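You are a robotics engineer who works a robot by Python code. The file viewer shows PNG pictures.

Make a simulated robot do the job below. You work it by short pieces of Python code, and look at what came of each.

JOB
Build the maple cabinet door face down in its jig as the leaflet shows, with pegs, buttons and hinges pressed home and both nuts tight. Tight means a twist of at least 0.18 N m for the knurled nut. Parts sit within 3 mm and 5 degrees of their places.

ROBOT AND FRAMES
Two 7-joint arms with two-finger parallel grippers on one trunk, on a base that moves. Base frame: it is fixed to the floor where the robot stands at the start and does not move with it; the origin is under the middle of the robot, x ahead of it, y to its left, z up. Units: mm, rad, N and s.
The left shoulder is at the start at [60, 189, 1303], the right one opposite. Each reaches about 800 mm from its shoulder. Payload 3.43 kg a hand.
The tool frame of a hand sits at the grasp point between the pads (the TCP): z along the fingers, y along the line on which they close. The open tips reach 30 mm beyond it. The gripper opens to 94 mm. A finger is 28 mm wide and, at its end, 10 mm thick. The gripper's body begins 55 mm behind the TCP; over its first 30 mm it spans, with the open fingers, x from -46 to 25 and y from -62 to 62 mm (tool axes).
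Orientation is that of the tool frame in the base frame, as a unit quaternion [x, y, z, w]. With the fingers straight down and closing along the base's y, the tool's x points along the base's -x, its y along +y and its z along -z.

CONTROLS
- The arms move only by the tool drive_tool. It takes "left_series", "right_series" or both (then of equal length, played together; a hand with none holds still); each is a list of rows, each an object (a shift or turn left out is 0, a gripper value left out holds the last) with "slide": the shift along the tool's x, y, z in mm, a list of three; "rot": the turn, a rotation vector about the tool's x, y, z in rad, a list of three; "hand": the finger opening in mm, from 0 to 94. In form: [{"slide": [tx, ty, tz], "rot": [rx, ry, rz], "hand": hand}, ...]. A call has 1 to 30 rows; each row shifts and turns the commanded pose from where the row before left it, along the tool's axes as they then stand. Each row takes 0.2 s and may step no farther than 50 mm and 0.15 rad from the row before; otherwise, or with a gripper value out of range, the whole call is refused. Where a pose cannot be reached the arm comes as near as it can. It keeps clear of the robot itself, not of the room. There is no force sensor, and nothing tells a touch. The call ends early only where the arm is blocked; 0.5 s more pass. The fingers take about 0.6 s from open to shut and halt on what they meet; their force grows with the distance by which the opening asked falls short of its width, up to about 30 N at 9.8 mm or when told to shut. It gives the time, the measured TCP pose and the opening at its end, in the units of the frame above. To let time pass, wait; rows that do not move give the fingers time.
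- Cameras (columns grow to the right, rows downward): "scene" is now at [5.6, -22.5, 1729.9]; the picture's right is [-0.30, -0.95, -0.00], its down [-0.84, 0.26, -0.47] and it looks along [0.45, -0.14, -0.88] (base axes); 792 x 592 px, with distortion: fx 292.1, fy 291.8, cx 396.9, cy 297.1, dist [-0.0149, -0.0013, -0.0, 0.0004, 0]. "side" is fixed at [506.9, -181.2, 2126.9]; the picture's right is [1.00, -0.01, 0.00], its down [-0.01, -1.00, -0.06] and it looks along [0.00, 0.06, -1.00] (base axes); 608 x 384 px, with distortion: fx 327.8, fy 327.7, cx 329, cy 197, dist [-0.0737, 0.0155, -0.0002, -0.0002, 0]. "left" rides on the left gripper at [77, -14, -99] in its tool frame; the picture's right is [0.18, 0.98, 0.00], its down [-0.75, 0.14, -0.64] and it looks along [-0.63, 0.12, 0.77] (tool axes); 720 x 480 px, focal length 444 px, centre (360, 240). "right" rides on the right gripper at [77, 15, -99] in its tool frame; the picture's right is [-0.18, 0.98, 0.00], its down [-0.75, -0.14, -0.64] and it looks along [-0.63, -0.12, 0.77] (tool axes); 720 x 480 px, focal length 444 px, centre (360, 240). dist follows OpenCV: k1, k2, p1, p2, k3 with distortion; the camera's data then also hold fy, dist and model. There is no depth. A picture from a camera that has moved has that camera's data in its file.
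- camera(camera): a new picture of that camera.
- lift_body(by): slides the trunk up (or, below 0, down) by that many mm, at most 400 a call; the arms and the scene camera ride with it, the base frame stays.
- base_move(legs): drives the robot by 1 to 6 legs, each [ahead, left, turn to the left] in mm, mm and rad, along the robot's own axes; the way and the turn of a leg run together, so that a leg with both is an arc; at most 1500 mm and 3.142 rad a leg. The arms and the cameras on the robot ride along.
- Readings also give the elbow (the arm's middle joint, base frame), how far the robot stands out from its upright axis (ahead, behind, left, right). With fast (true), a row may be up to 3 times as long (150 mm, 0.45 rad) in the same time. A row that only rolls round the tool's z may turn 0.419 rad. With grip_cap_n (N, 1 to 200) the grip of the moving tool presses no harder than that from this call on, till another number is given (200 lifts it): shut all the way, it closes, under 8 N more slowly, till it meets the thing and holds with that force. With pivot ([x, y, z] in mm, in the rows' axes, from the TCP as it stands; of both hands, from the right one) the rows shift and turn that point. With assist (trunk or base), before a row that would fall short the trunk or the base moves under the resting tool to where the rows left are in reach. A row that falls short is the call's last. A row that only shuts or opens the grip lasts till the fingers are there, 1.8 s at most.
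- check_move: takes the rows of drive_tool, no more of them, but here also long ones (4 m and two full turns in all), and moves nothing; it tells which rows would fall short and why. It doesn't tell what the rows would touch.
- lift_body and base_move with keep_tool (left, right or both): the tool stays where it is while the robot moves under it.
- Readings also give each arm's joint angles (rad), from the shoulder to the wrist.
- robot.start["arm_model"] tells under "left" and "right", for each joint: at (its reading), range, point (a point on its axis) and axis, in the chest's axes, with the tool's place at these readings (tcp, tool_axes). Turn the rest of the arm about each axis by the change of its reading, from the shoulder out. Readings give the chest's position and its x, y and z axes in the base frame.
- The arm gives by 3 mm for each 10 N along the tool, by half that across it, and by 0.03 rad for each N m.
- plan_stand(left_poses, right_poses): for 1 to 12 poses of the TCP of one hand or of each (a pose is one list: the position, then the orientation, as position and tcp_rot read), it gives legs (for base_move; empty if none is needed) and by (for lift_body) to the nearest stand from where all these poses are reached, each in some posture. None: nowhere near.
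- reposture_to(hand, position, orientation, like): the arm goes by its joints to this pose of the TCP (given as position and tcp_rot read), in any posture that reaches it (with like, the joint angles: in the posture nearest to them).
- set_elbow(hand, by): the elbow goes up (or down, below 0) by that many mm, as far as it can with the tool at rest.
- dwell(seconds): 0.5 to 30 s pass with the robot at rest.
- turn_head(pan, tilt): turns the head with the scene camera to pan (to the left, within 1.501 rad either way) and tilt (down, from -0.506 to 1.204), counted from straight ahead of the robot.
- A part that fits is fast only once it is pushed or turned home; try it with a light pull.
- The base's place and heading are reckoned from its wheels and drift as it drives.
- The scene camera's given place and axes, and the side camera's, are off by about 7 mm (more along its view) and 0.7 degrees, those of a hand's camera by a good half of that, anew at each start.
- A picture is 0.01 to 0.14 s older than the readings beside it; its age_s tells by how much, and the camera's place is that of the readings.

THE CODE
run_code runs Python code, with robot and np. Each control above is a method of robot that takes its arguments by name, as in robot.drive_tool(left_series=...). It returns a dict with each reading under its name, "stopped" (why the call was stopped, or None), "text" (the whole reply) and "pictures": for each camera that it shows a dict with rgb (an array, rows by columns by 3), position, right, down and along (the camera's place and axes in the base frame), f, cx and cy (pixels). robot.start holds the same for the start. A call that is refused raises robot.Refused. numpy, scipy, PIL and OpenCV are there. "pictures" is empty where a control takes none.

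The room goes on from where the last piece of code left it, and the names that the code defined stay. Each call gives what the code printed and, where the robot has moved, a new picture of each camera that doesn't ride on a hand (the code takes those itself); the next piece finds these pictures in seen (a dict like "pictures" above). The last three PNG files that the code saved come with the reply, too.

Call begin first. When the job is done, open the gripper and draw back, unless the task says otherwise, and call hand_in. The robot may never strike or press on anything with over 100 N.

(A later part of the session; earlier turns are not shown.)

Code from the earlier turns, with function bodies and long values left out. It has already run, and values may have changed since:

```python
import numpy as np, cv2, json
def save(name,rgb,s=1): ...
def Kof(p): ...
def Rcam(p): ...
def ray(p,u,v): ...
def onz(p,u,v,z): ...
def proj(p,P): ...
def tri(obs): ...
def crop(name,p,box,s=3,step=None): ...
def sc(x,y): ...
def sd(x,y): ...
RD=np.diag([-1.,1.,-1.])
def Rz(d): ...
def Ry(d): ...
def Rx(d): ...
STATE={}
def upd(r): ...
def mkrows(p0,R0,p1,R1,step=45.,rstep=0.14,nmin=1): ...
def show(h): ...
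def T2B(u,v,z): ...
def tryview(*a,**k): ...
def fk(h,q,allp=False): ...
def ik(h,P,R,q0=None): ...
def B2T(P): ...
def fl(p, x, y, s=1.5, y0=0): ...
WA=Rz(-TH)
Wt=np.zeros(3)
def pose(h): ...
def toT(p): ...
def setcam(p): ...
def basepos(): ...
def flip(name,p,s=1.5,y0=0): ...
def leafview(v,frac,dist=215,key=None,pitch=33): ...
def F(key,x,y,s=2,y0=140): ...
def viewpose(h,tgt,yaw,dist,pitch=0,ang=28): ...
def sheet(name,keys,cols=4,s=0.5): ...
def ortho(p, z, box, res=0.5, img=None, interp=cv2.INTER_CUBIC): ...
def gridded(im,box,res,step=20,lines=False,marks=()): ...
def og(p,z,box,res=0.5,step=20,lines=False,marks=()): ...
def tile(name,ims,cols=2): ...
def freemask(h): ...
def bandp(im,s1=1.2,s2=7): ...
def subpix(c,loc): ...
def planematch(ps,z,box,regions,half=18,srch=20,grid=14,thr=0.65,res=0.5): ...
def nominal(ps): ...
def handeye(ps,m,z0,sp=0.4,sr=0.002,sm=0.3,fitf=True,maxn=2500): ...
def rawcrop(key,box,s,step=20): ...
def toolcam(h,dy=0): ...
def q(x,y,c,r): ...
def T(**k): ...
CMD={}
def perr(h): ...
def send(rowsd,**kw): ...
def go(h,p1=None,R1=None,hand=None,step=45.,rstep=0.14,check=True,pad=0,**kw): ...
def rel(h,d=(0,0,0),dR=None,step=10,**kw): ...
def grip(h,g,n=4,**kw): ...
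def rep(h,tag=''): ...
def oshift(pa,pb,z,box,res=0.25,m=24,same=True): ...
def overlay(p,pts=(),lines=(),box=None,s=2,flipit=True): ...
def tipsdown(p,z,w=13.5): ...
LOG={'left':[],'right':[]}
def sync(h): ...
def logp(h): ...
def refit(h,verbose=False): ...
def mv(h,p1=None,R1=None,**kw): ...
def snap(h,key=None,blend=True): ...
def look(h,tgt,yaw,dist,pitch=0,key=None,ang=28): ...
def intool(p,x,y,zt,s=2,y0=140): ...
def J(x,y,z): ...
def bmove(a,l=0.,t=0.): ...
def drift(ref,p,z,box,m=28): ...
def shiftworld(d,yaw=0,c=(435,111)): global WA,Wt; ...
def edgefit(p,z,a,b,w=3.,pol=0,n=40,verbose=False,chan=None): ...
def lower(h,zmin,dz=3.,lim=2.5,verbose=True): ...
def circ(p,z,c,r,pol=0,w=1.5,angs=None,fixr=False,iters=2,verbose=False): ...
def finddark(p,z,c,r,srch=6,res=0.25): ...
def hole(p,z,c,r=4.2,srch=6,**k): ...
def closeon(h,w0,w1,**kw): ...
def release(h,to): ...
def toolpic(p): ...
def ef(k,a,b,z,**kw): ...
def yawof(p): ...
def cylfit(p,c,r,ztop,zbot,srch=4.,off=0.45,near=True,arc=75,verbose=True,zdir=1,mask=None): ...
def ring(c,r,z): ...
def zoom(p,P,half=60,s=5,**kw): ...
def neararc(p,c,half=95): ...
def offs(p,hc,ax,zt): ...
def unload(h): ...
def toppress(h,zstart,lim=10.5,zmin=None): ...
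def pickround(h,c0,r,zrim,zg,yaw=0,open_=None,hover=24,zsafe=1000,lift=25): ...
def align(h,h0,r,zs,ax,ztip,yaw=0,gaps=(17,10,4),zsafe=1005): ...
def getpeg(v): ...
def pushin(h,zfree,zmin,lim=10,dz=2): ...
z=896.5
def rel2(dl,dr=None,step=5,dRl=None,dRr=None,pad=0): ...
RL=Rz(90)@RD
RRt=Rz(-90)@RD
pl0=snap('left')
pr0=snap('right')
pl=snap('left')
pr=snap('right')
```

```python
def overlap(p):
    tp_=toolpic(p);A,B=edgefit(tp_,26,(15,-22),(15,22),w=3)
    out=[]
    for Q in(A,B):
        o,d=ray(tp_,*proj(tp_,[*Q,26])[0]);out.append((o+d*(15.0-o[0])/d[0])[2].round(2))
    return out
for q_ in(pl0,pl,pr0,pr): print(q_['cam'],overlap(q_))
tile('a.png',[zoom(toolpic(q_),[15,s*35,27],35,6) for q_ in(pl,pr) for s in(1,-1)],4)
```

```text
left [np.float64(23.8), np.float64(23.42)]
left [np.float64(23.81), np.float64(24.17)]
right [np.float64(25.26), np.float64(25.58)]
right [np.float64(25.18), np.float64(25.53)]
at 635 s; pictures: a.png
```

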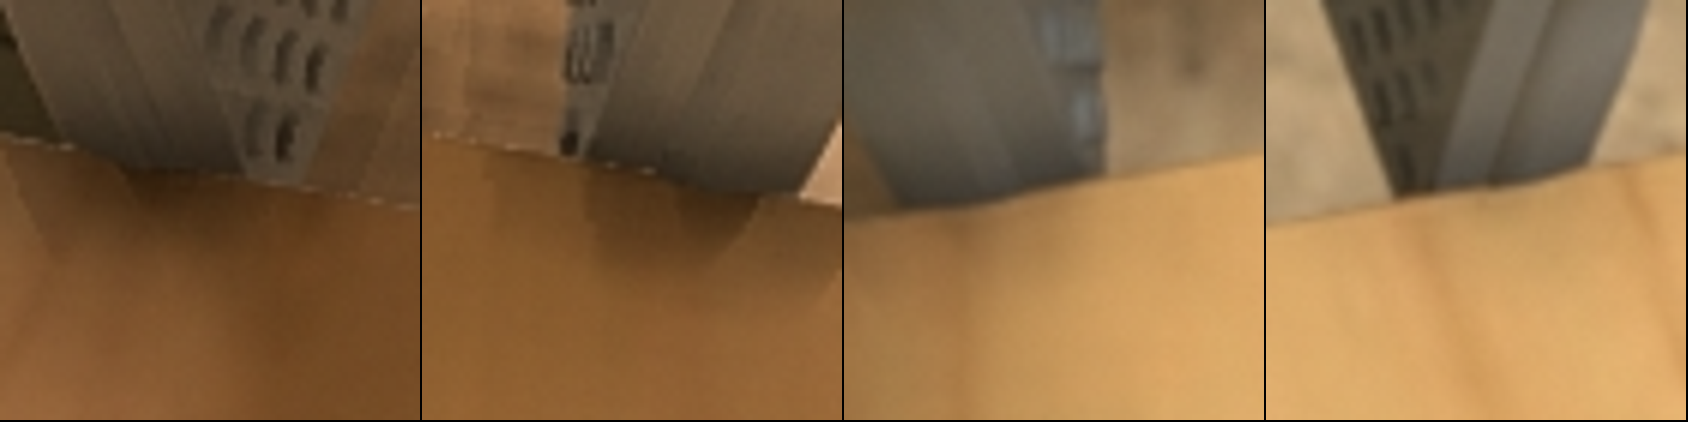

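```python
def chestT():
    A=np.array(STATE['chest axes'],float);x,y,a=STATE['robot x, y, heading']
    return WA@np.array([x,y,STATE['chest position'][2]])+Wt,np.degrees(a)
def ride(fn):
    c0,a0=chestT();r=upd(fn());c1,a1=chestT();G=Rz(a1-a0)
    for h in CMD: CMD[h]=(c1+G@(CMD[h][0]-c0),G@CMD[h][1]);LOG[h]=[]
    print('stopped:',r['stopped'],'moved',c1-c0,round(a1-a0,2));return r
def both(tag):
    rep('left',tag);rep('right',tag);print('   overlap',[float(np.mean(overlap(snap(h))).round(2)) for h in('left','right')])
ride(lambda:robot.lift_body(by=6)); both('lift')
rel2((0,0,0),pad=2); both('zero')
ride(lambda:robot.base_move(legs=[[-8.,6.,0.]])); both('base')
rel2((0,0,0),pad=2); both('zero')
upd(robot.dwell(seconds=8)); both('dwell')
```

```text
stopped: None moved [0.  0.  9.1] 0.0
lift left cmd [ 660.03 -111.88  937.09] err [-2.06  3.25 -5.59] mrad [14.7  4.1  3.4] gap 64.1 chest 1312.9
lift right cmd [ 660.3  -419.07  937.13] err [ 1.01 -4.8  -2.93] mrad [-17.    0.7   2.1] gap 64.1 chest 1312.9
   overlap [23.92, 25.4]
zero left cmd [ 660.03 -111.88  937.09] err [-2.2   3.3  -5.49] mrad [17.5  4.7  3.4] gap 64.1 chest 1312.8
zero right cmd [ 660.3  -419.07  937.13] err [ 0.96 -4.71 -2.83] mrad [-17.    0.7   3.7] gap 64.1 chest 1312.8
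   overlap [23.92, 25.38]
stopped: None moved [-2.51  6.66  0.5 ] -0.06
base left cmd [ 657.5  -105.68  937.59] err [-5.36  2.3  -6.19] mrad [16.8  7.5  1.7] gap 64.1 chest 1313.3
base right cmd [ 657.46 -412.87  937.63] err [-1.55 -5.01 -4.53] mrad [-13.1   3.    2. ] gap 64.1 chest 1313.3
   overlap [23.92, 25.39]
zero left cmd [ 657.5  -105.68  937.59] err [-6.42  2.69 -5.39] mrad [15.8  5.8  4.4] gap 64.1 chest 1313.4
zero right cmd [ 657.46 -412.87  937.63] err [-3.29 -6.25 -4.63] mrad [-14.2   1.3   4.7] gap 64.1 chest 1313.4
   overlap [23.92, 25.4]
dwell left cmd [ 657.5  -105.68  937.59] err [-6.46  2.78 -5.39] mrad [15.8  5.8  4.4] gap 64.1 chest 1313.4
dwell right cmd [ 657.46 -412.87  937.63] err [-3.33 -6.16 -4.53] mrad [-14.2   1.3   4.7] gap 64.1 chest 1313.4
   overlap [23.92, 25.38]
at 647 s; pictures: scene, side
```

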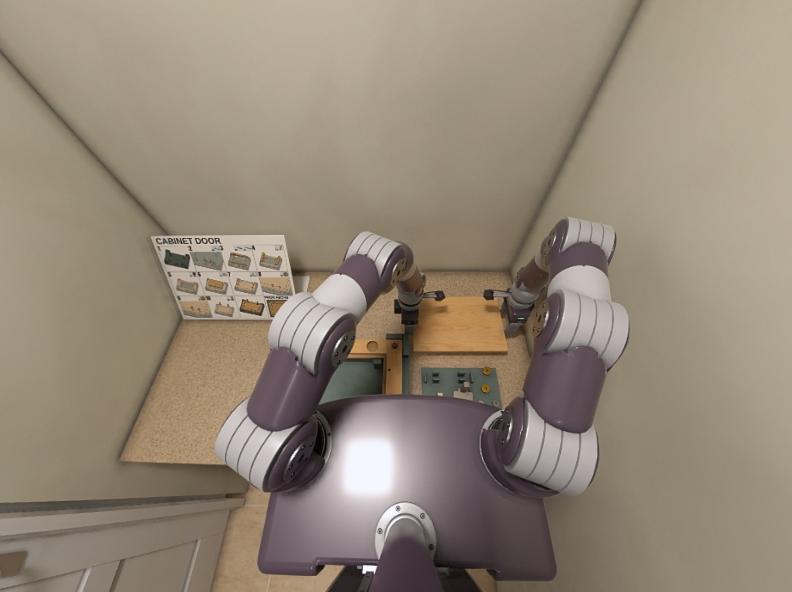

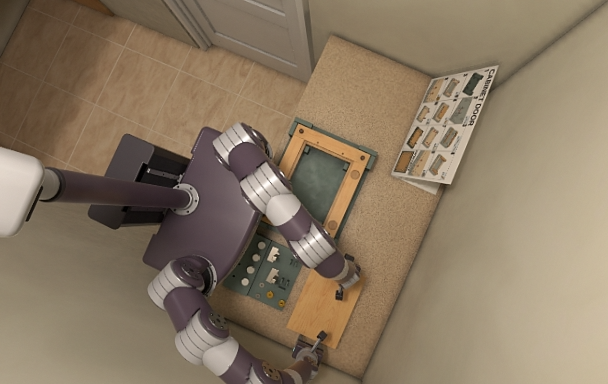

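```python
ride(lambda:robot.lift_body(by=68)); both('lift')
assert pose('left')[0][2]>995 and abs(np.mean(overlap(snap('right')))-25.4)<0.6
m=(pose('left')[0]+pose('right')[0])/2; print(m)
d=np.array([435,109.2])-m[:2]
ride(lambda:robot.base_move(legs=[[float(d[0]),float(d[1]),0.]])); both('base'); print(basepos(),pose('left')[0],pose('right')[0])
pl=snap('left'); pr=snap('right')
tile('a.png',[cv2.resize(q_['rgb'][::-1,::-1][140:],None,fx=1.6,fy=1.6,interpolation=cv2.INTER_CUBIC) for q_ in(pl,pr)],1)
```

```text
stopped: None moved [ 0.   0.  67.2] 0.0
lift left cmd [ 657.5  -105.68 1004.79] err [-6.37  2.82 -5.89] mrad [14.1  6.9  4.4] gap 64.1 chest 1380.6
lift right cmd [ 657.46 -412.87 1004.83] err [-3.69 -3.46 -3.33] mrad [-13.6  -1.5   3.1] gap 64.1 chest 1380.6
   overlap [23.57, 25.34]
[ 652.45 -259.6  1000.2 ]
stopped: None moved [-218.04  367.07    0.4 ] -0.34
base left cmd [ 439.34  258.64 1005.19] err [-4.85  8.31 -4.69] mrad [14.1  6.8 10.4] gap 64.1 chest 1381.0
base right cmd [ 437.46  -48.55 1005.23] err [-0.42  0.77 -3.23] mrad [-14.2   1.3  10.7] gap 64.1 chest 1381.0
   overlap [23.31, 24.99]
(array([-20.11, 281.08]), np.float64(-0.3382556472169753)) [ 434.48  266.95 1000.5 ] [ 437.03  -47.78 1002.  ]
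at 652 s; pictures: scene, side, a.png
```

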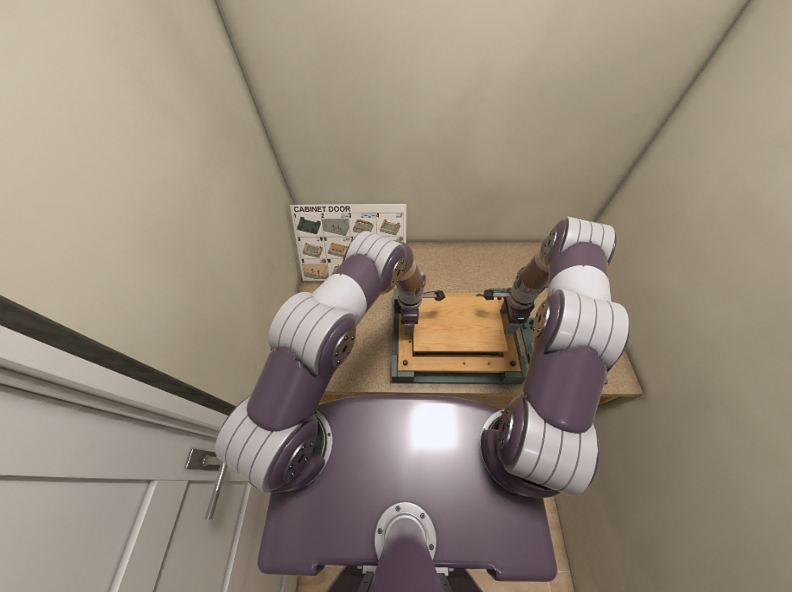

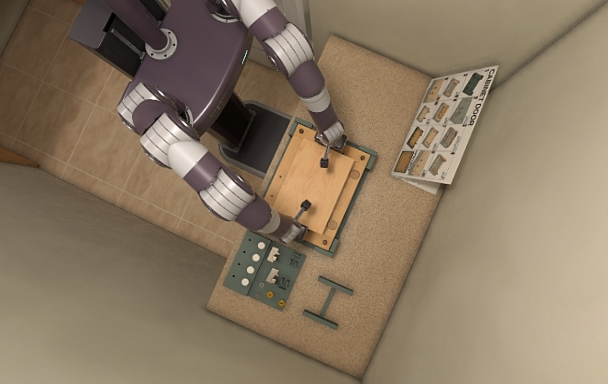

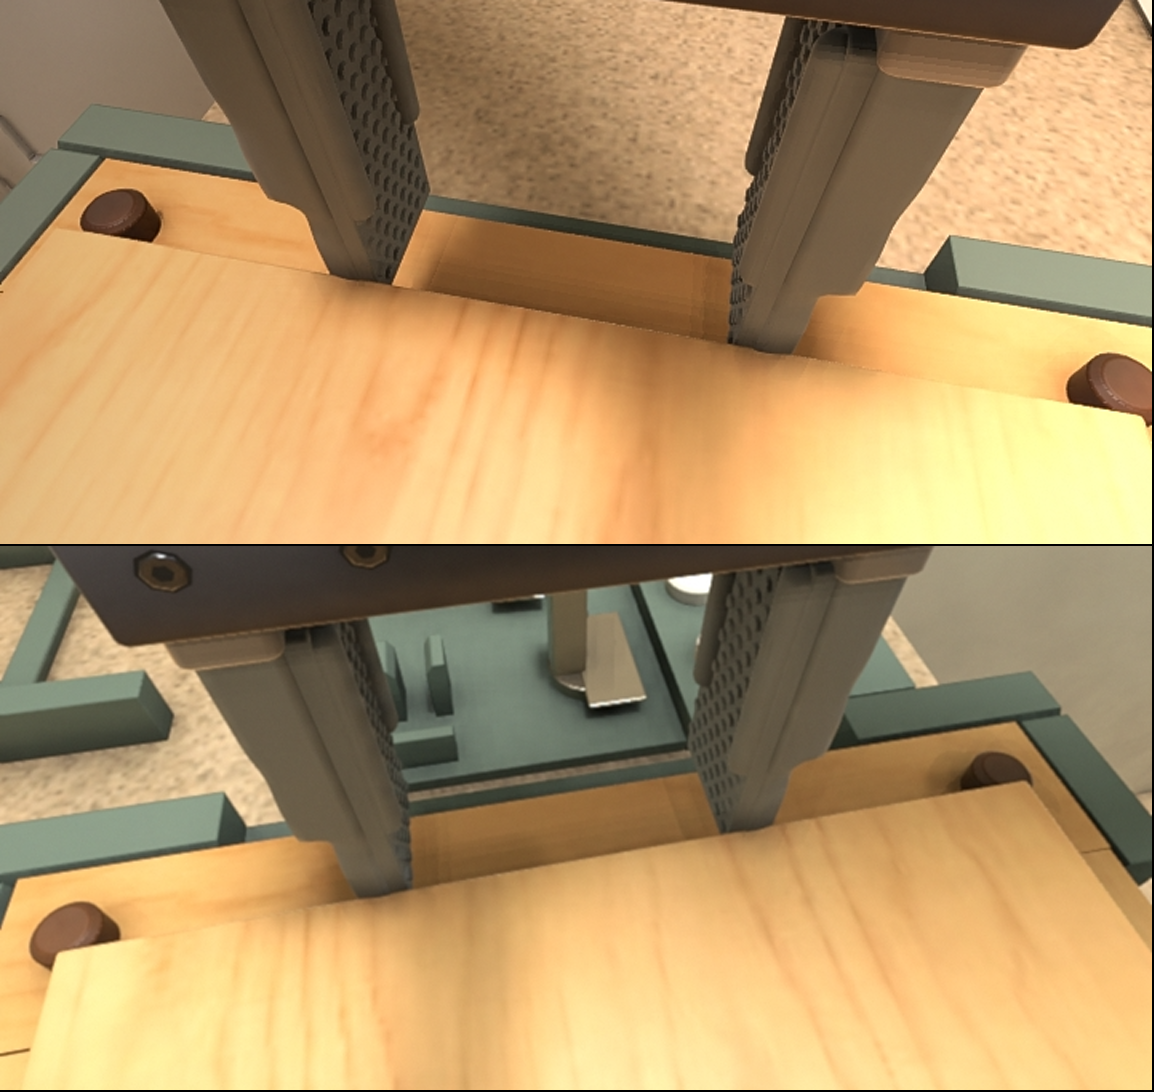

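```python
ride(lambda:robot.lift_body(by=-28)); both('low')
pl=snap('left','pb1',blend=False); pr=snap('right','pb2',blend=False); print(pl['tp'],pr['tp'])
flip('a.png',pl,2,140); flip('b.png',pr,2,140)
```

```text
stopped: None moved [  0.    0.  -27.2] 0.0
low left cmd [439.34 258.64 977.99] err [-4.91  6.74 -5.19] mrad [14.1  6.8 10.4] gap 64.1 chest 1353.8
low right cmd [437.46 -48.55 978.03] err [ 0.4  -1.27 -3.63] mrad [-14.2   1.3  10.7] gap 64.1 chest 1353.8
   overlap [23.32, 24.92]
[434.43 265.38 972.8 ] [437.86 -49.82 974.4 ]
at 653 s; pictures: scene, side, a.png, b.png
```

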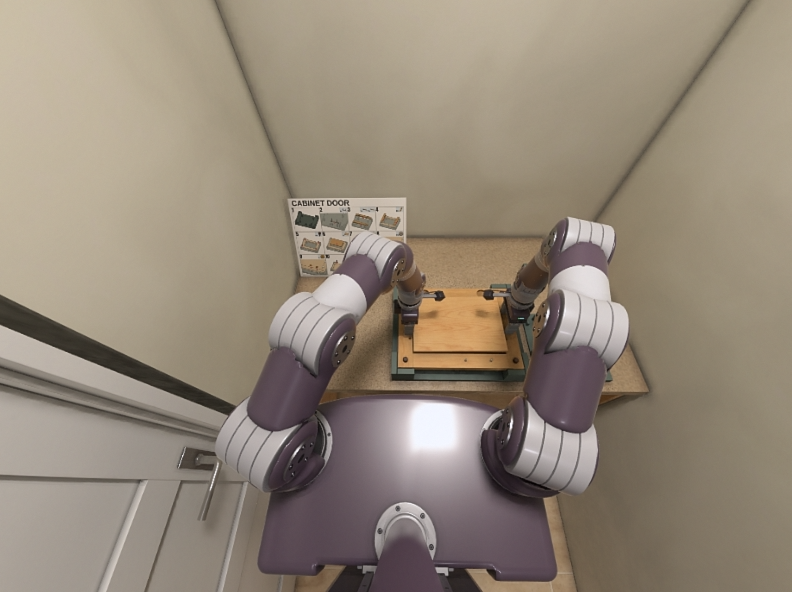

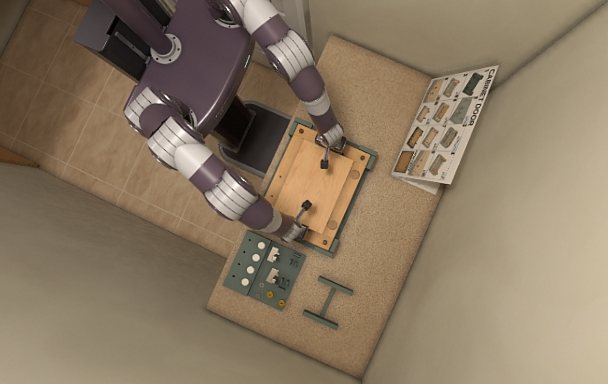

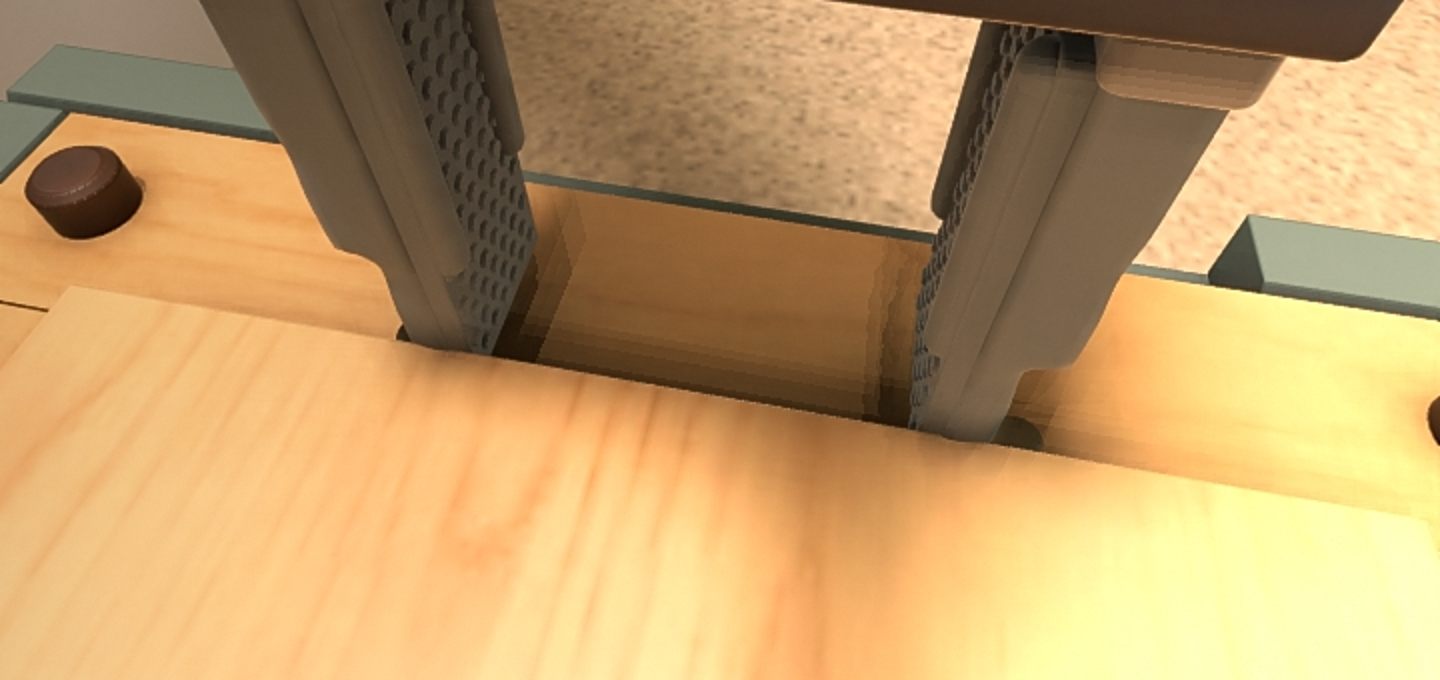

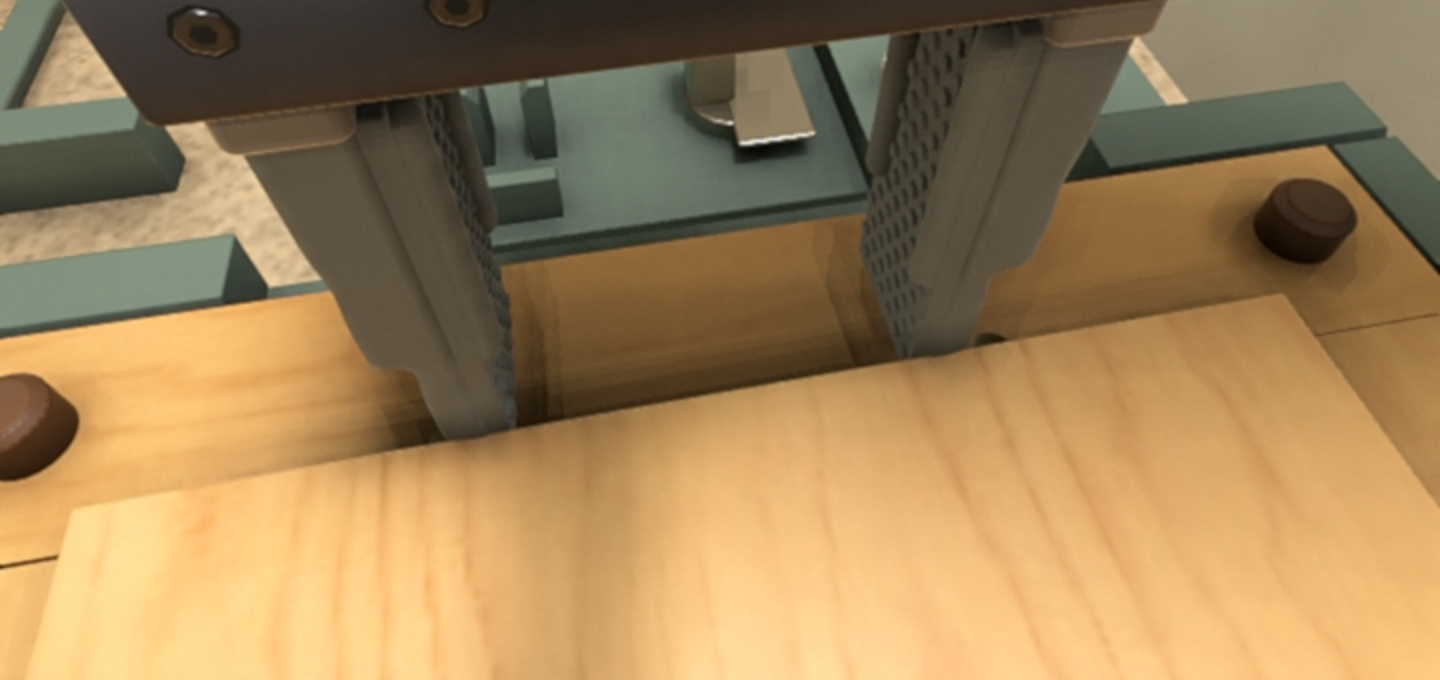

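```python
def panelerr(pl,pr):
    out={}
    zl=pl['tp'][2]-24.0; zr_=pr['tp'][2]-25.4
    a=onz(*F(pl,71,286),zl); b=onz(*F(pl,1424,519),zl); print('L panel',a,b,np.linalg.norm(a-b))
    a2=onz(*F(pr,1283,294),zr_); b2=onz(*F(pr,74,508),zr_); print('R panel',a2,b2,np.linalg.norm(a2-b2))
    return a,b,a2,b2
panelerr(pl,pr)
print('L rail corner',onz(*F(pl,70,113),930.4)); ef(pl,(545,184),(925,243),930.4); ef(pl,(1130,277),(1430,319),930.4); ef(pl,(62,121),(5,181),930.4); print('joint',onz(*F(pl,20,305),930.4))
print('R rail corner',onz(*F(pr,1326,145),930.4)); ef(pr,(510,265),(855,216),930.4); ef(pr,(5,337),(325,294),930.4); ef(pr,(1335,157),(1435,280),930.4); print('joint',onz(*F(pr,1380,325),930.4),onz(*F(pr,30,562),930.4))
```

```text
L panel [336.72 250.18 948.8 ] [530.81 251.09 948.8 ] 194.0916436912869
R panel [338.4  -35.26 949.  ] [532.77 -34.79 949.  ] 194.36712923959146
L rail corner [287.8  300.08 930.4 ]
edge [394.11 299.91] [468.83 299.58] ang -0.25 inl 39 rms 0.03
edge [505.69 299.5 ] [556.2  299.33] ang -0.19 inl 40 rms 0.03
edge [287.83 297.57] [287.81 280.11] ang -90.07 inl 40 rms 0.03
joint [311.91 254.5  930.4 ]
R rail corner [287.8 -80.2 930.4]
edge [471.71 -81.54] [399.29 -81.02] ang 179.59 inl 40 rms 0.02
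edge [566.65 -82.19] [507.84 -81.75] ang 179.57 inl 40 rms 0.02
edge [287.87 -76.43] [288.56 -42.27] ang 88.84 inl 37 rms 0.04
joint [307.86 -35.02 930.4 ] [549.29 -36.51 930.4 ]
at 653 s; pictures: none, as the robot has not moved
```

```python
rel2((-0.4,1.4,-4),(-2.6,1.4,-4),step=1.5,dRl=Rz(-0.4),dRr=Rz(-0.4),pad=2); both('adj')
def panelmeas():
    pl=snap('left','pb1',blend=False); pr=snap('right','pb2',blend=False)
    zl=pl['tp'][2]-25.2; zr_=pr['tp'][2]-26.6
    a=onz(*F(pl,71,286),zl); b=onz(*F(pl,1424,519),zl); a2=onz(*F(pr,1283,294),zr_); b2=onz(*F(pr,74,508),zr_)
    L=edgefit(pl,930.4,(398,300),(465,299.7),w=3.5,pol=-1); Lu=edgefit(pl,930.4,(287.8,297),(287.8,284),w=3.5)
    R=edgefit(pr,930.4,(402,-81),(468,-81.5),w=3.5,pol=1); Ru=edgefit(pr,930.4,(288,-76),(288.3,-50),w=3.5)
    print('z',zl.round(1),zr_.round(1),'gapL',((L[0][1]+L[1][1])/2-(a[1]+b[1])/2).round(2),'gapR',((a2[1]+b2[1])/2-(R[0][1]+R[1][1])/2).round(2),'uL',(a[0]-Lu[1][0]).round(2),'uR',(a2[0]-Ru[1][0]).round(2),'(all 47.1 when centred)')
    return pl,pr
pl,pr=panelmeas(); tile('a.png',[cv2.resize(q_['rgb'][::-1,::-1][140:],None,fx=1.6,fy=1.6,interpolation=cv2.INTER_CUBIC) for q_ in(pl,pr)],1)
```

```text
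adj left cmd [438.94 260.04 973.99] err [-4.17  6.05 -6.29] mrad [15.8  5.7 14.6] gap 64.1 chest 1353.7
adj right cmd [434.86 -47.15 974.03] err [ 1.42 -1.86 -2.13] mrad [-15.3  -0.3  10.5] gap 64.1 chest 1353.7
   overlap [23.33, 24.94]
z 942.5 945.3 gapL 47.61 gapR 47.37 uL 47.18 uR 48.25 (all 47.1 when centred)
at 654 s; pictures: scene, side, a.png
```

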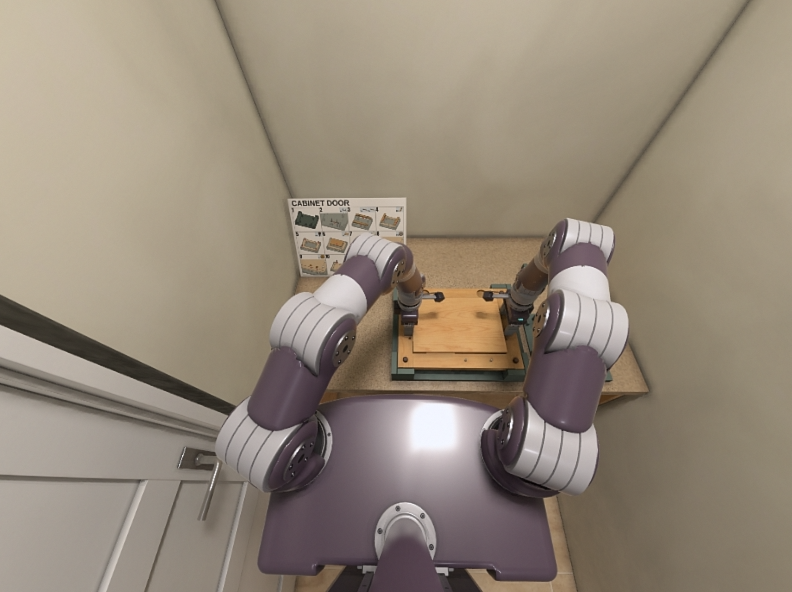

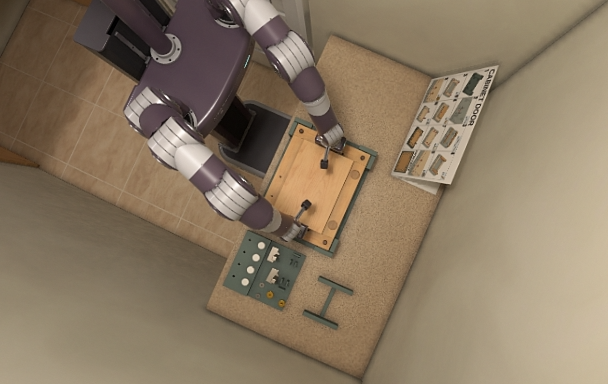

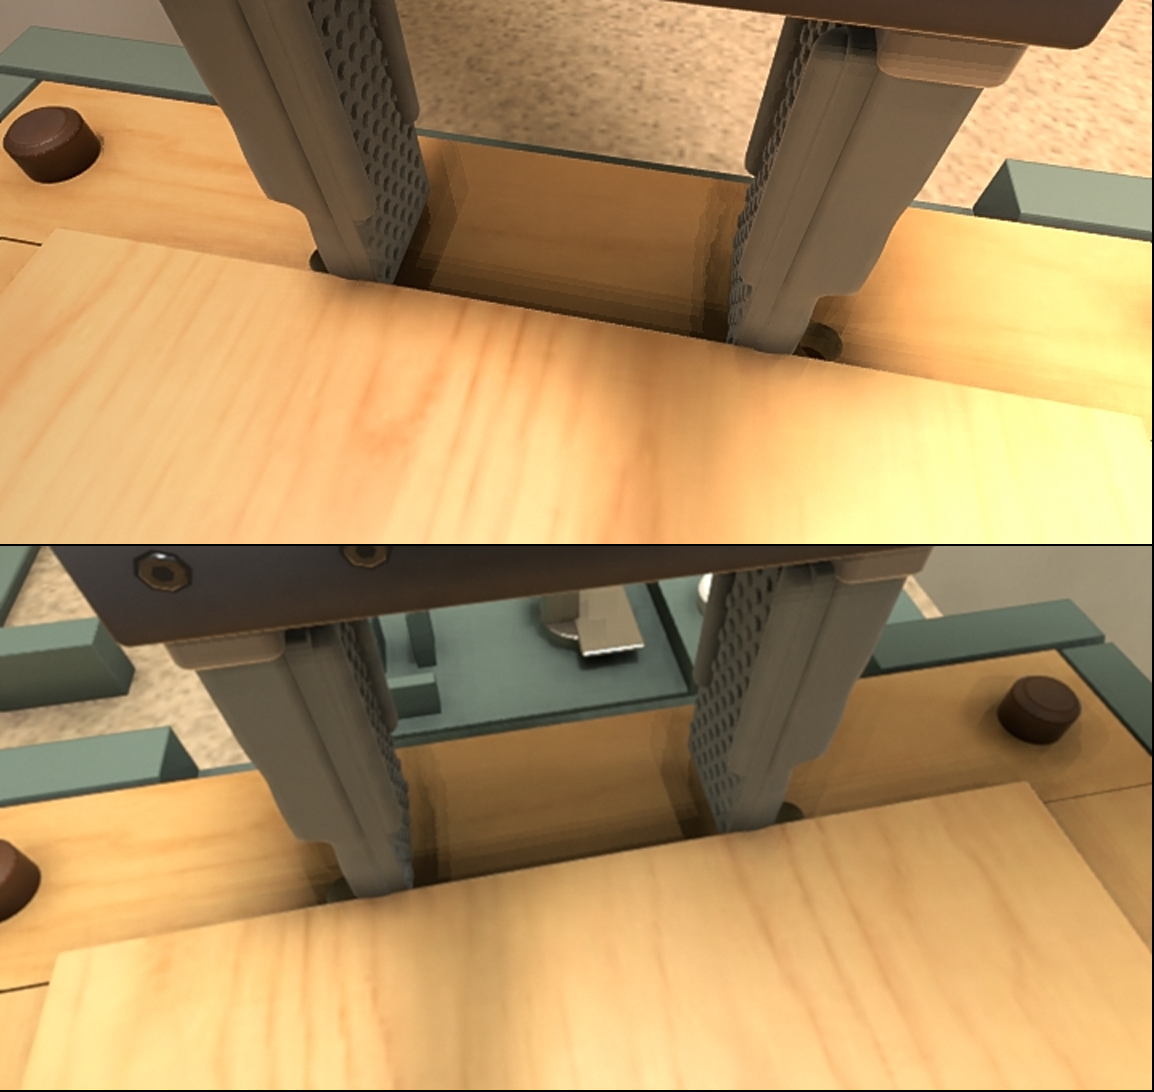

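```python
import inspect
print(panelmeas())
show('left');show('right')
```

```text
z 942.5 945.3 gapL 47.61 gapR 47.37 uL 47.18 uR 48.24 (all 47.1 when centred)
({'position': array([ 450.89,  191.29, 1056.12]), 'right': array([-0.98, -0.19, -0.  ]), 'down': array([-0.14,  0.74,  0.66]), 'along': array([-0.12,  0.65, -0.75]), 'f': 443.8, 'cx': 360.0, 'cy': 240.0, 'age_s': 0.128, 'rgb': array([[[255, 255, 190],
        [255, 255, 191],
        [255, 255, 192],
        ...,
        [228, 188, 129],
        [228, 187, 128],
        [229, 188, 129]],

       [[255, 255, 190],
        [254, 254, 189],
        [255, 255, 191],
        ...,
        [229, 188, 129],
        [228, 187, 129],
        [228, 187, 129]],

       [[255, 255, 190],
        [255, 255, 189],
        [255, 255, 191],
        ...,
        [228, 188, 130],
        [228, 187, 129],
        [229, 187, 129]],

       ...,

       [[ 23,  17,  14],
        [ 23,  16,  14],
        [ 23,  16,  13],
        ...,
        [ 73,  63,  61],
        [ 72,  62,  61],
        [ 72,  63,  62]],

       [[ 23,  16,  14],
        [ 24,  17,  15],
        [ 24,  18,  15],
        ...,
        [ 75,  64,  63],
        [ 73,  64,  62],
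        [ 72,  63,  61]],

       [[ 21,  15,  12],
        [ 22,  15,  13],
        [ 22,  15,  13],
        ...,
        [ 79,  70,  67],
        [ 78,  68,  65],
        [ 77,  67,  65]]], shape=(480, 720, 3), dtype=uint8), 'cam': 'left', 'tp': array([434.77, 266.09, 967.7 ]), 'tR': array([[ 0.  , -1.  , -0.01],
       [-1.  , -0.  ,  0.02],
       [-0.02,  0.01, -1.  ]]), 'mp': array([434.77, 266.09, 967.7 ]), 'mR': array([[ 0.  , -1.  , -0.01],
       [-1.  , -0.  ,  0.02],
       [-0.02,  0.01, -1.  ]]), 'raw': (array([ 450.28,  187.37, 1066.1 ]), array([[-0.98, -0.13, -0.12],
       [-0.18,  0.74,  0.64],
       [ 0.  ,  0.65, -0.76]])), 'gap': 64.1, 'cp': array([438.94, 260.04, 973.99]), 'cR': array([[-0.01, -1.  , -0.  ],
       [-1.  ,  0.01,  0.  ],
       [-0.  ,  0.  , -1.  ]])}, {'position': array([ 449.64,   32.53, 1073.28]), 'right': array([ 0.98, -0.2 ,  0.  ]), 'down': array([-0.15, -0.74,  0.65]), 'along': array([-0.13, -0.64, -0.76]), 'f': 443.8, 'cx': 360.0, 'cy': 240.0, 'age_s': 0.103, 'rgb': array([[[254, 212, 136],
        [254, 211, 136],
        [253, 210, 135],
        ...,
        [252, 199, 126],
        [252, 200, 127],
        [253, 202, 128]],

       [[255, 212, 136],
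        [254, 211, 136],
        [254, 211, 135],
        ...,
        [252, 200, 127],
        [253, 201, 127],
        [254, 203, 129]],

       [[255, 213, 137],
        [255, 211, 136],
        [255, 211, 135],
        ...,
        [254, 201, 128],
        [254, 202, 129],
        [255, 204, 130]],

       ...,

       [[176, 166, 140],
        [175, 165, 140],
        [175, 165, 140],
        ...,
        [ 69,  54,  47],
        [ 69,  54,  46],
        [ 71,  55,  47]],

       [[174, 166, 140],
        [174, 165, 139],
        [174, 164, 138],
        ...,
        [ 69,  53,  47],
        [ 69,  54,  47],
        [ 70,  54,  47]],

       [[174, 166, 139],
        [174, 165, 139],
        [174, 165, 139],
        ...,
        [ 69,  54,  48],
        [ 69,  54,  48],
        [ 70,  54,  48]]], shape=(480, 720, 3), dtype=uint8), 'cam': 'right', 'tp': array([436.28, -49.01, 971.9 ]), 'tR': array([[ 0.  ,  1.  ,  0.  ],
       [ 1.  , -0.  , -0.01],
       [-0.01,  0.  , -1.  ]]), 'mp': array([436.28, -49.01, 971.9 ]), 'mR': array([[ 0.  ,  1.  ,  0.  ],
       [ 1.  , -0.  , -0.01],
       [-0.01,  0.  , -1.  ]]), 'raw': (array([ 450.58,   31.64, 1068.5 ]), array([[ 0.98, -0.14, -0.12],
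       [-0.19, -0.74, -0.64],
       [ 0.  ,  0.65, -0.76]])), 'gap': 64.1, 'cp': array([434.86, -47.15, 974.03]), 'cR': array([[ 0.01,  1.  , -0.  ],
       [ 1.  , -0.01,  0.  ],
       [ 0.  , -0.  , -1.  ]])})
left p [434.77 266.09 967.7 ] z [-0.006, 0.016, -1.0] y [-1.0, -0.001, 0.006] gap 64.1 q [-0.476, 1.065, 0.445, 1.208, -0.024, 0.433, 2.07] elb [417.3, 171.9, 1404.5] chest z 1353.7
right p [436.28 -49.01 971.9 ] z [0.0, -0.014, -1.0] y [1.0, -0.004, 0.0] gap 64.1 q [0.328, 1.038, 0.382, 1.405, -0.044, 0.309, 1.285] elb [285.6, -141.1, 1421.9] chest z 1353.7
at 654 s; pictures: none, as the robot has not moved
```

```python
rel2((0,0,-3.5),(-0.5,0,-7.5),step=2)
_=panelmeas()
rep('left');rep('right')
tile('a.png',[_[0]['rgb'],_[1]['rgb']])
```

```text
z 938.0 937.5 gapL 45.76 gapR 46.82 uL 45.86 uR 47.38 (all 47.1 when centred)
 left cmd [438.94 260.04 970.49] err [-3.78  5.68 -7.29] mrad [13.   5.1 10.2] gap 64.2 chest 1353.8
 right cmd [434.36 -47.15 966.53] err [ 1.58 -1.36 -2.43] mrad [-11.9  -2.5  10.5] gap 64.1 chest 1353.8
at 655 s; pictures: scene, side, a.png
```

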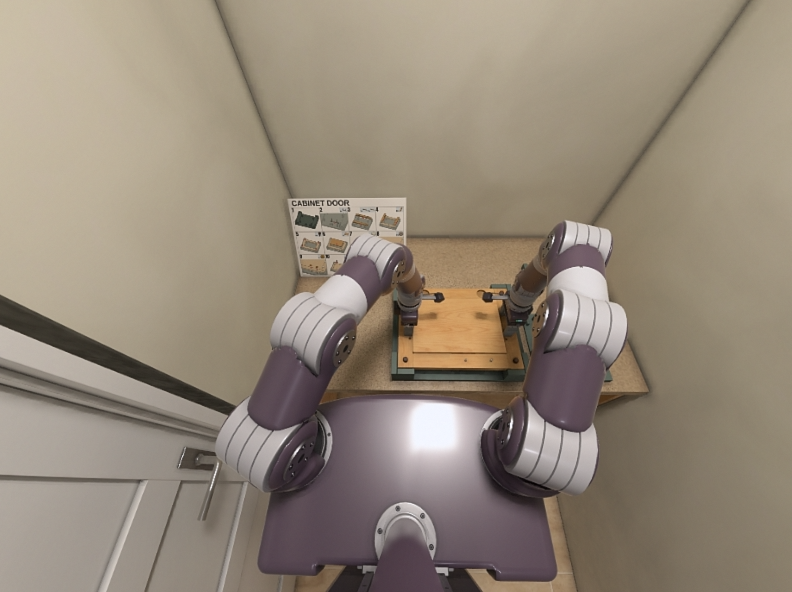

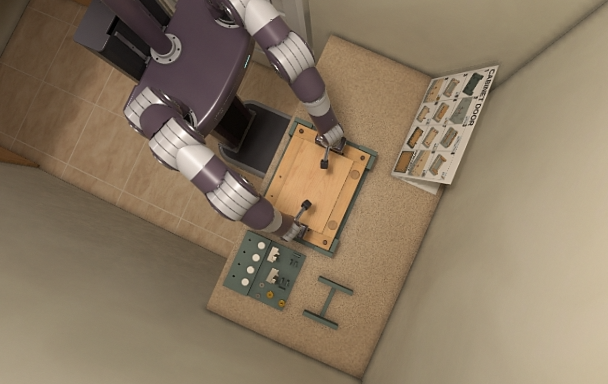

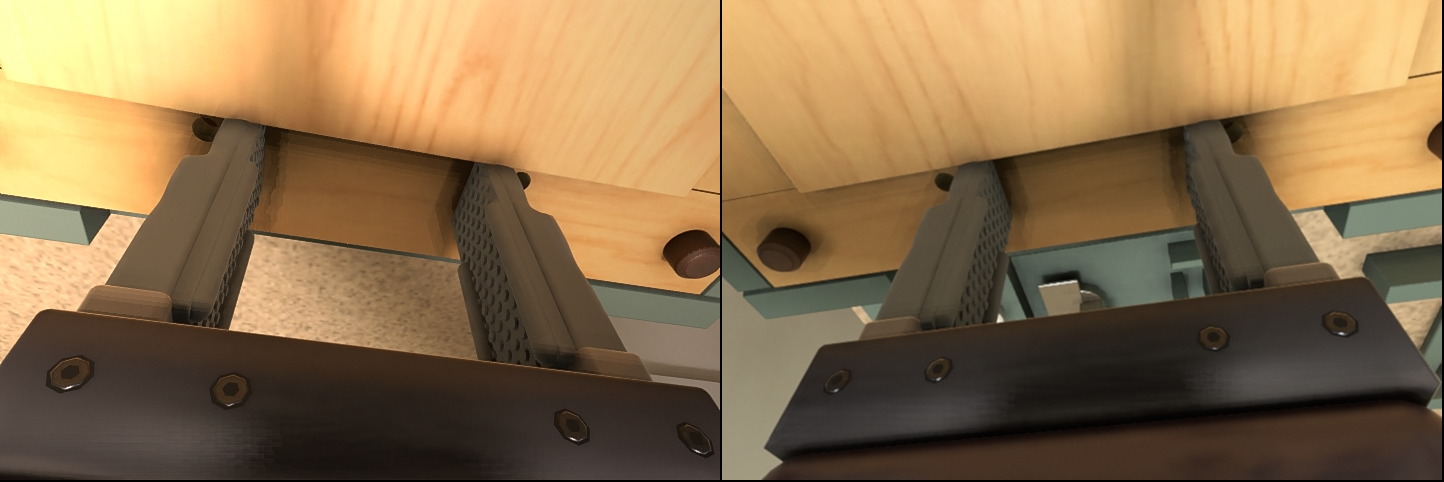

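```python
rel2((0.5,0,-1.0),(0,0,-1.8),step=2)
_=panelmeas()
rep('left');rep('right')
rel2((0,8,0),(0,-8,0),step=1.5,pad=2)
rep('left');rep('right')
pl=snap('left');pr=snap('right')
tile('a.png',[pl['rgb'],pr['rgb']])
```

```text
z 938.0 937.5 gapL 45.93 gapR 46.96 uL 45.69 uR 47.2 (all 47.1 when centred)
 left cmd [439.44 260.04 969.49] err [-4.59  5.64 -6.29] mrad [10.9  1.8  8.5] gap 64.2 chest 1353.9
 right cmd [434.36 -47.15 964.73] err [ 1.58 -1.36 -0.63] mrad [-11.9  -2.5  10.5] gap 64.1 chest 1353.9
 left cmd [439.44 268.04 969.49] err [-2.58  3.08 -4.19] mrad [-4.7 -0.1  3. ] gap 64.1 chest 1353.2
 right cmd [434.36 -55.15 964.73] err [-0.41  4.51 -0.63] mrad [-0.9 -0.1  7.8] gap 63.9 chest 1353.2
at 657 s; pictures: scene, side, a.png
```

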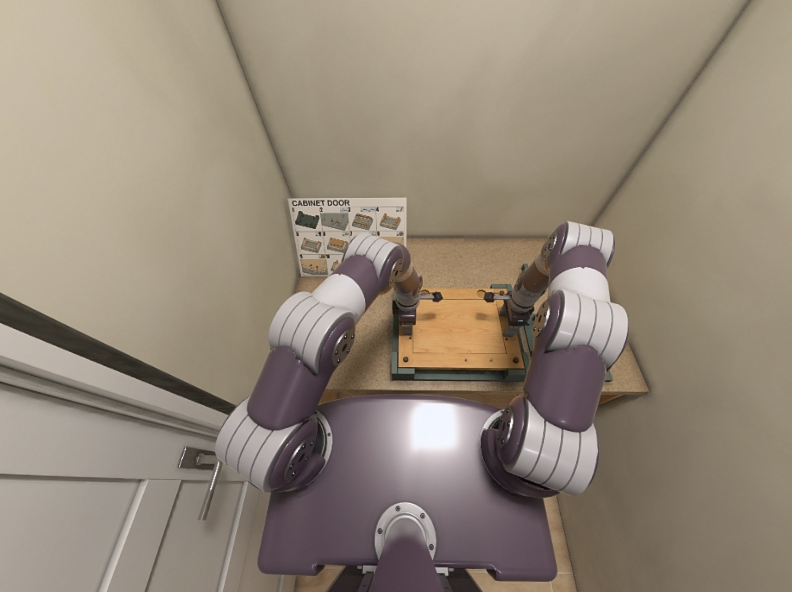

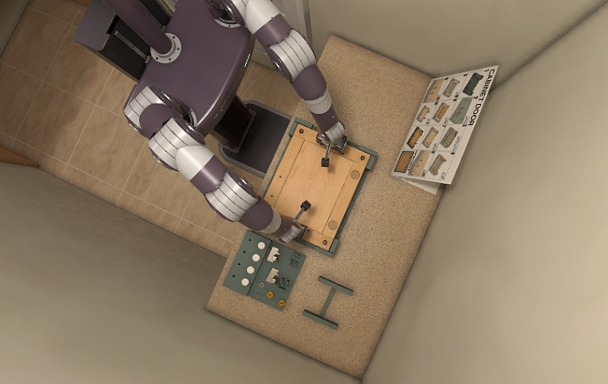

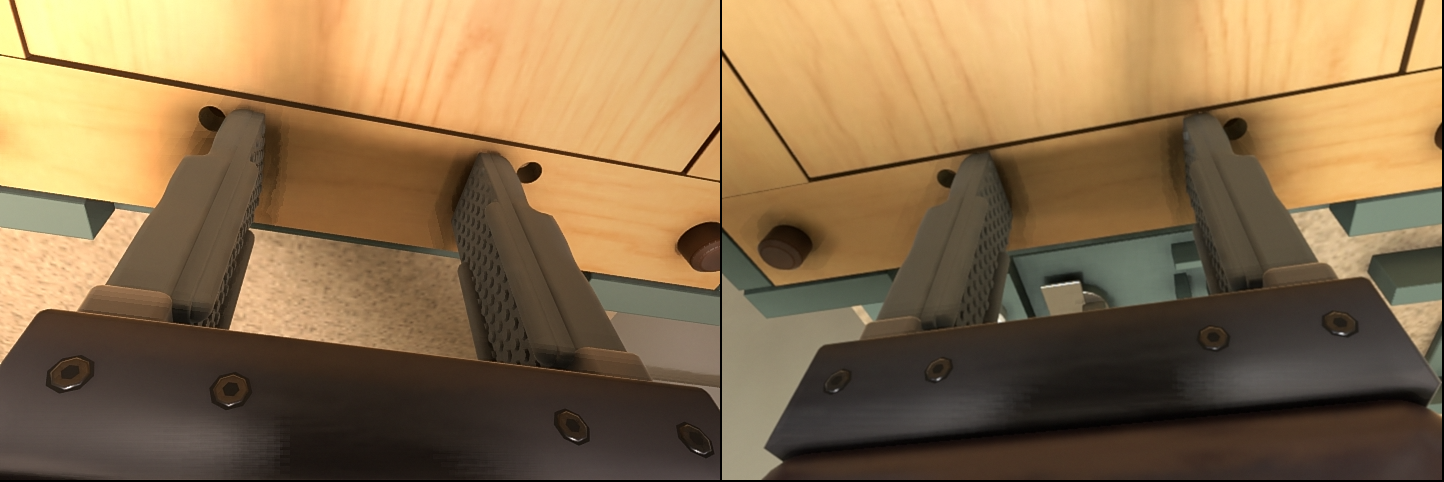

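```python
rel2((0,0,110),(0,0,110),step=20)
sync('left');sync('right')
pl=snap('left','pnL');pr=snap('right','pnR')
tile('a.png',[pl['rgb'],pr['rgb']])
show('left');show('right')
print(basepos())
```

```text
left p [ 434.8   269.62 1075.2 ] z [0.002, -0.001, -1.0] y [-1.0, 0.011, -0.002] gap 64.1 q [-0.463, 0.759, 0.438, 1.401, 0.002, 0.538, 2.025] elb [400.5, 196.4, 1496.1] chest z 1353.8
right p [ 432.66  -51.67 1072.1 ] z [0.0, 0.0, -1.0] y [1.0, -0.006, 0.0] gap 64.0 q [0.344, 0.763, 0.354, 1.571, -0.002, 0.45, 1.234] elb [260.8, -121.8, 1507.7] chest z 1353.8
(array([-20.11, 281.08]), np.float64(-0.3382556472169753))
at 659 s; pictures: scene, side, a.png
```

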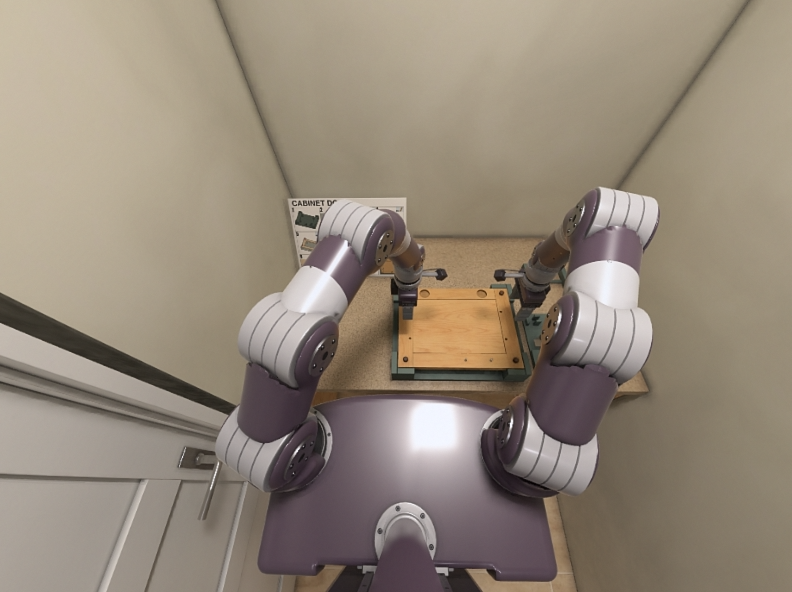

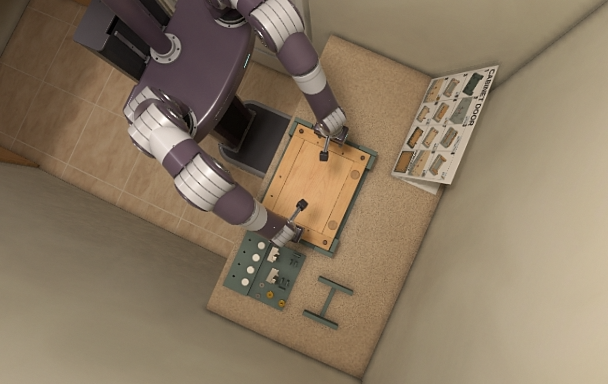

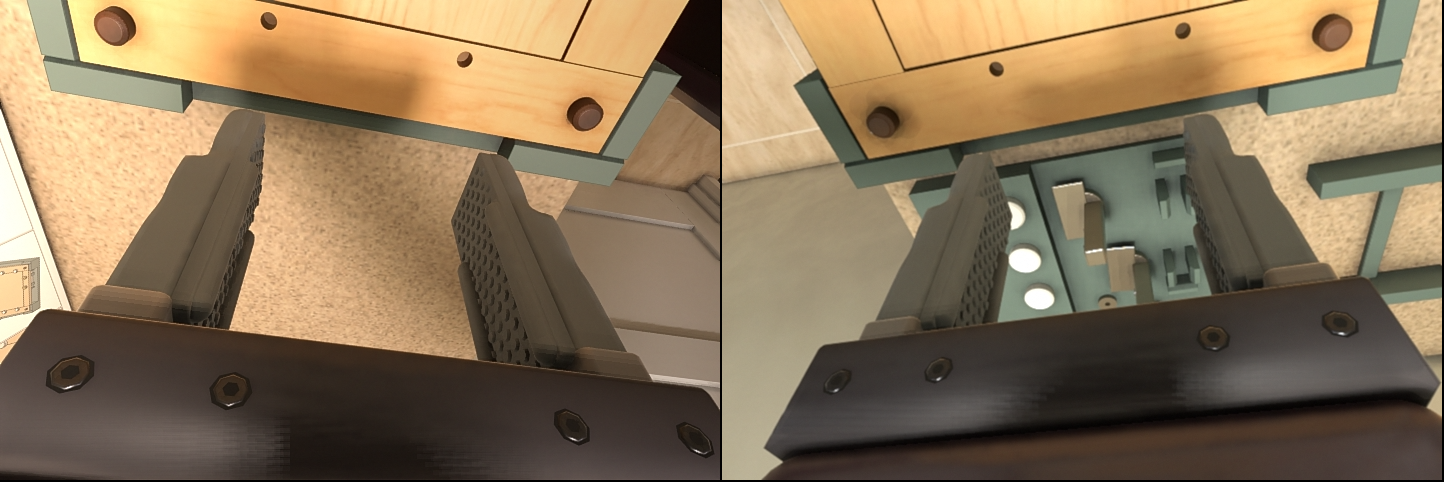

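```python
mv('left',np.array([400,480,1130.]),Rz(0)@RD)
mv('right',np.array([380,-60,1130.]),Rz(0)@RD)
show('left');show('right')
bmove(38,-163,0)
print(basepos())
r=robot.lift_body(by=-50); upd(r); sync('left');sync('right')
show('left');show('right')
```

```text
left p [ 399.76  479.81 1128.6 ] z [-0.001, 0.004, -1.0] y [-0.004, 1.0, 0.004] gap 64.1 q [0.038, 0.405, 0.534, 1.758, -0.002, 0.445, -0.031] elb [428.0, 328.8, 1566.7] chest z 1353.4
right p [ 381.17  -59.39 1128.2 ] z [0.002, -0.002, -1.0] y [0.005, 1.0, -0.002] gap 64.0 q [0.412, 0.508, 0.396, 1.791, -0.002, 0.443, -0.41] elb [218.3, -101.7, 1564.1] chest z 1353.4
base None (array([ 15.2 , 120.55]), np.float64(-0.28095986770389203))
(array([ 15.2 , 120.55]), np.float64(-0.28095986770389203))
left p [ 437.   319.4 1080.4] z [-0.003, 0.003, -1.0] y [-0.002, 1.0, 0.003] gap 64.1 q [0.04, 0.408, 0.529, 1.761, -0.002, 0.442, -0.033] elb [394.2, 162.1, 1513.8] chest z 1304.1
right p [ 418.13 -221.58 1079.1 ] z [0.0, -0.002, -1.0] y [0.008, 1.0, -0.002] gap 64.0 q [0.41, 0.501, 0.405, 1.787, -0.002, 0.445, -0.405] elb [186.7, -261.9, 1514.4] chest z 1304.1
at 667 s; pictures: scene, side
```

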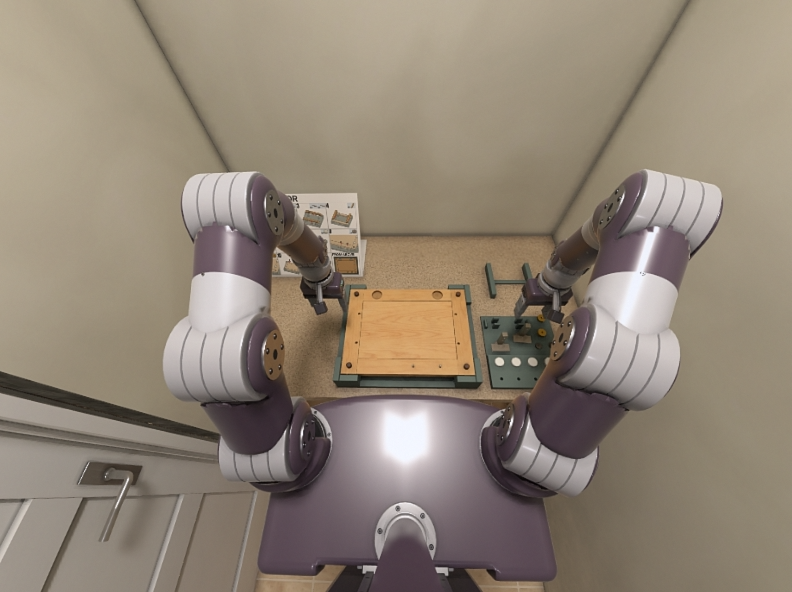

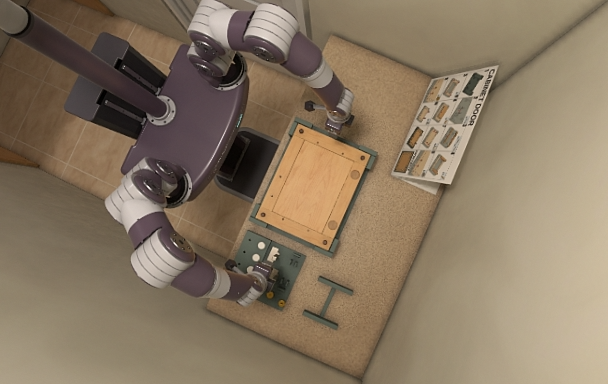

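```python
mv('left',np.array([420,420,1070.]),Rz(0)@RD)
mv('right',np.array([345,-200,1000.]),Rz(0)@RD,hand=60)
p1=snap('right','t1')
mv('right',np.array([345,-290,1000.]),Rz(0)@RD)
p2=snap('right','t2')
tile('a.png',[p1['rgb'],p2['rgb']])
o1=og(p1,888.3,(310,380,-345,-140),res=0.3); o2=og(p2,888.3,(310,380,-345,-140),res=0.3)
tile('b.png',[np.array(o1),np.array(o2)])
for p in (p1,p2):
    for v in (-170,-220,-269.7,-319.5):
        try: print(cylfit(p,(344.5,v),14,888.3,880,near=False,arc=100,srch=5))
        except Exception as e: print('x',e)
```

```text
cyl [ 342.8 -170.9] score 2.35
[ 342.8 -170.9]
cyl [ 342.55 -220.3 ] score 2.50
[ 342.55 -220.3 ]
cyl [ 342.2 -269.7] score 2.48
[ 342.2 -269.7]
cyl [ 341.7 -319. ] score 2.32
[ 341.7 -319. ]
cyl [ 343.25 -170.9 ] score 2.17
[ 343.25 -170.9 ]
cyl [ 342.9  -220.45] score 2.34
[ 342.9  -220.45]
cyl [ 342.6 -270.2] score 2.34
[ 342.6 -270.2]
cyl [ 342.5  -320.05] score 2.50
[ 342.5  -320.05]
at 671 s; pictures: scene, side, a.png, b.png
```

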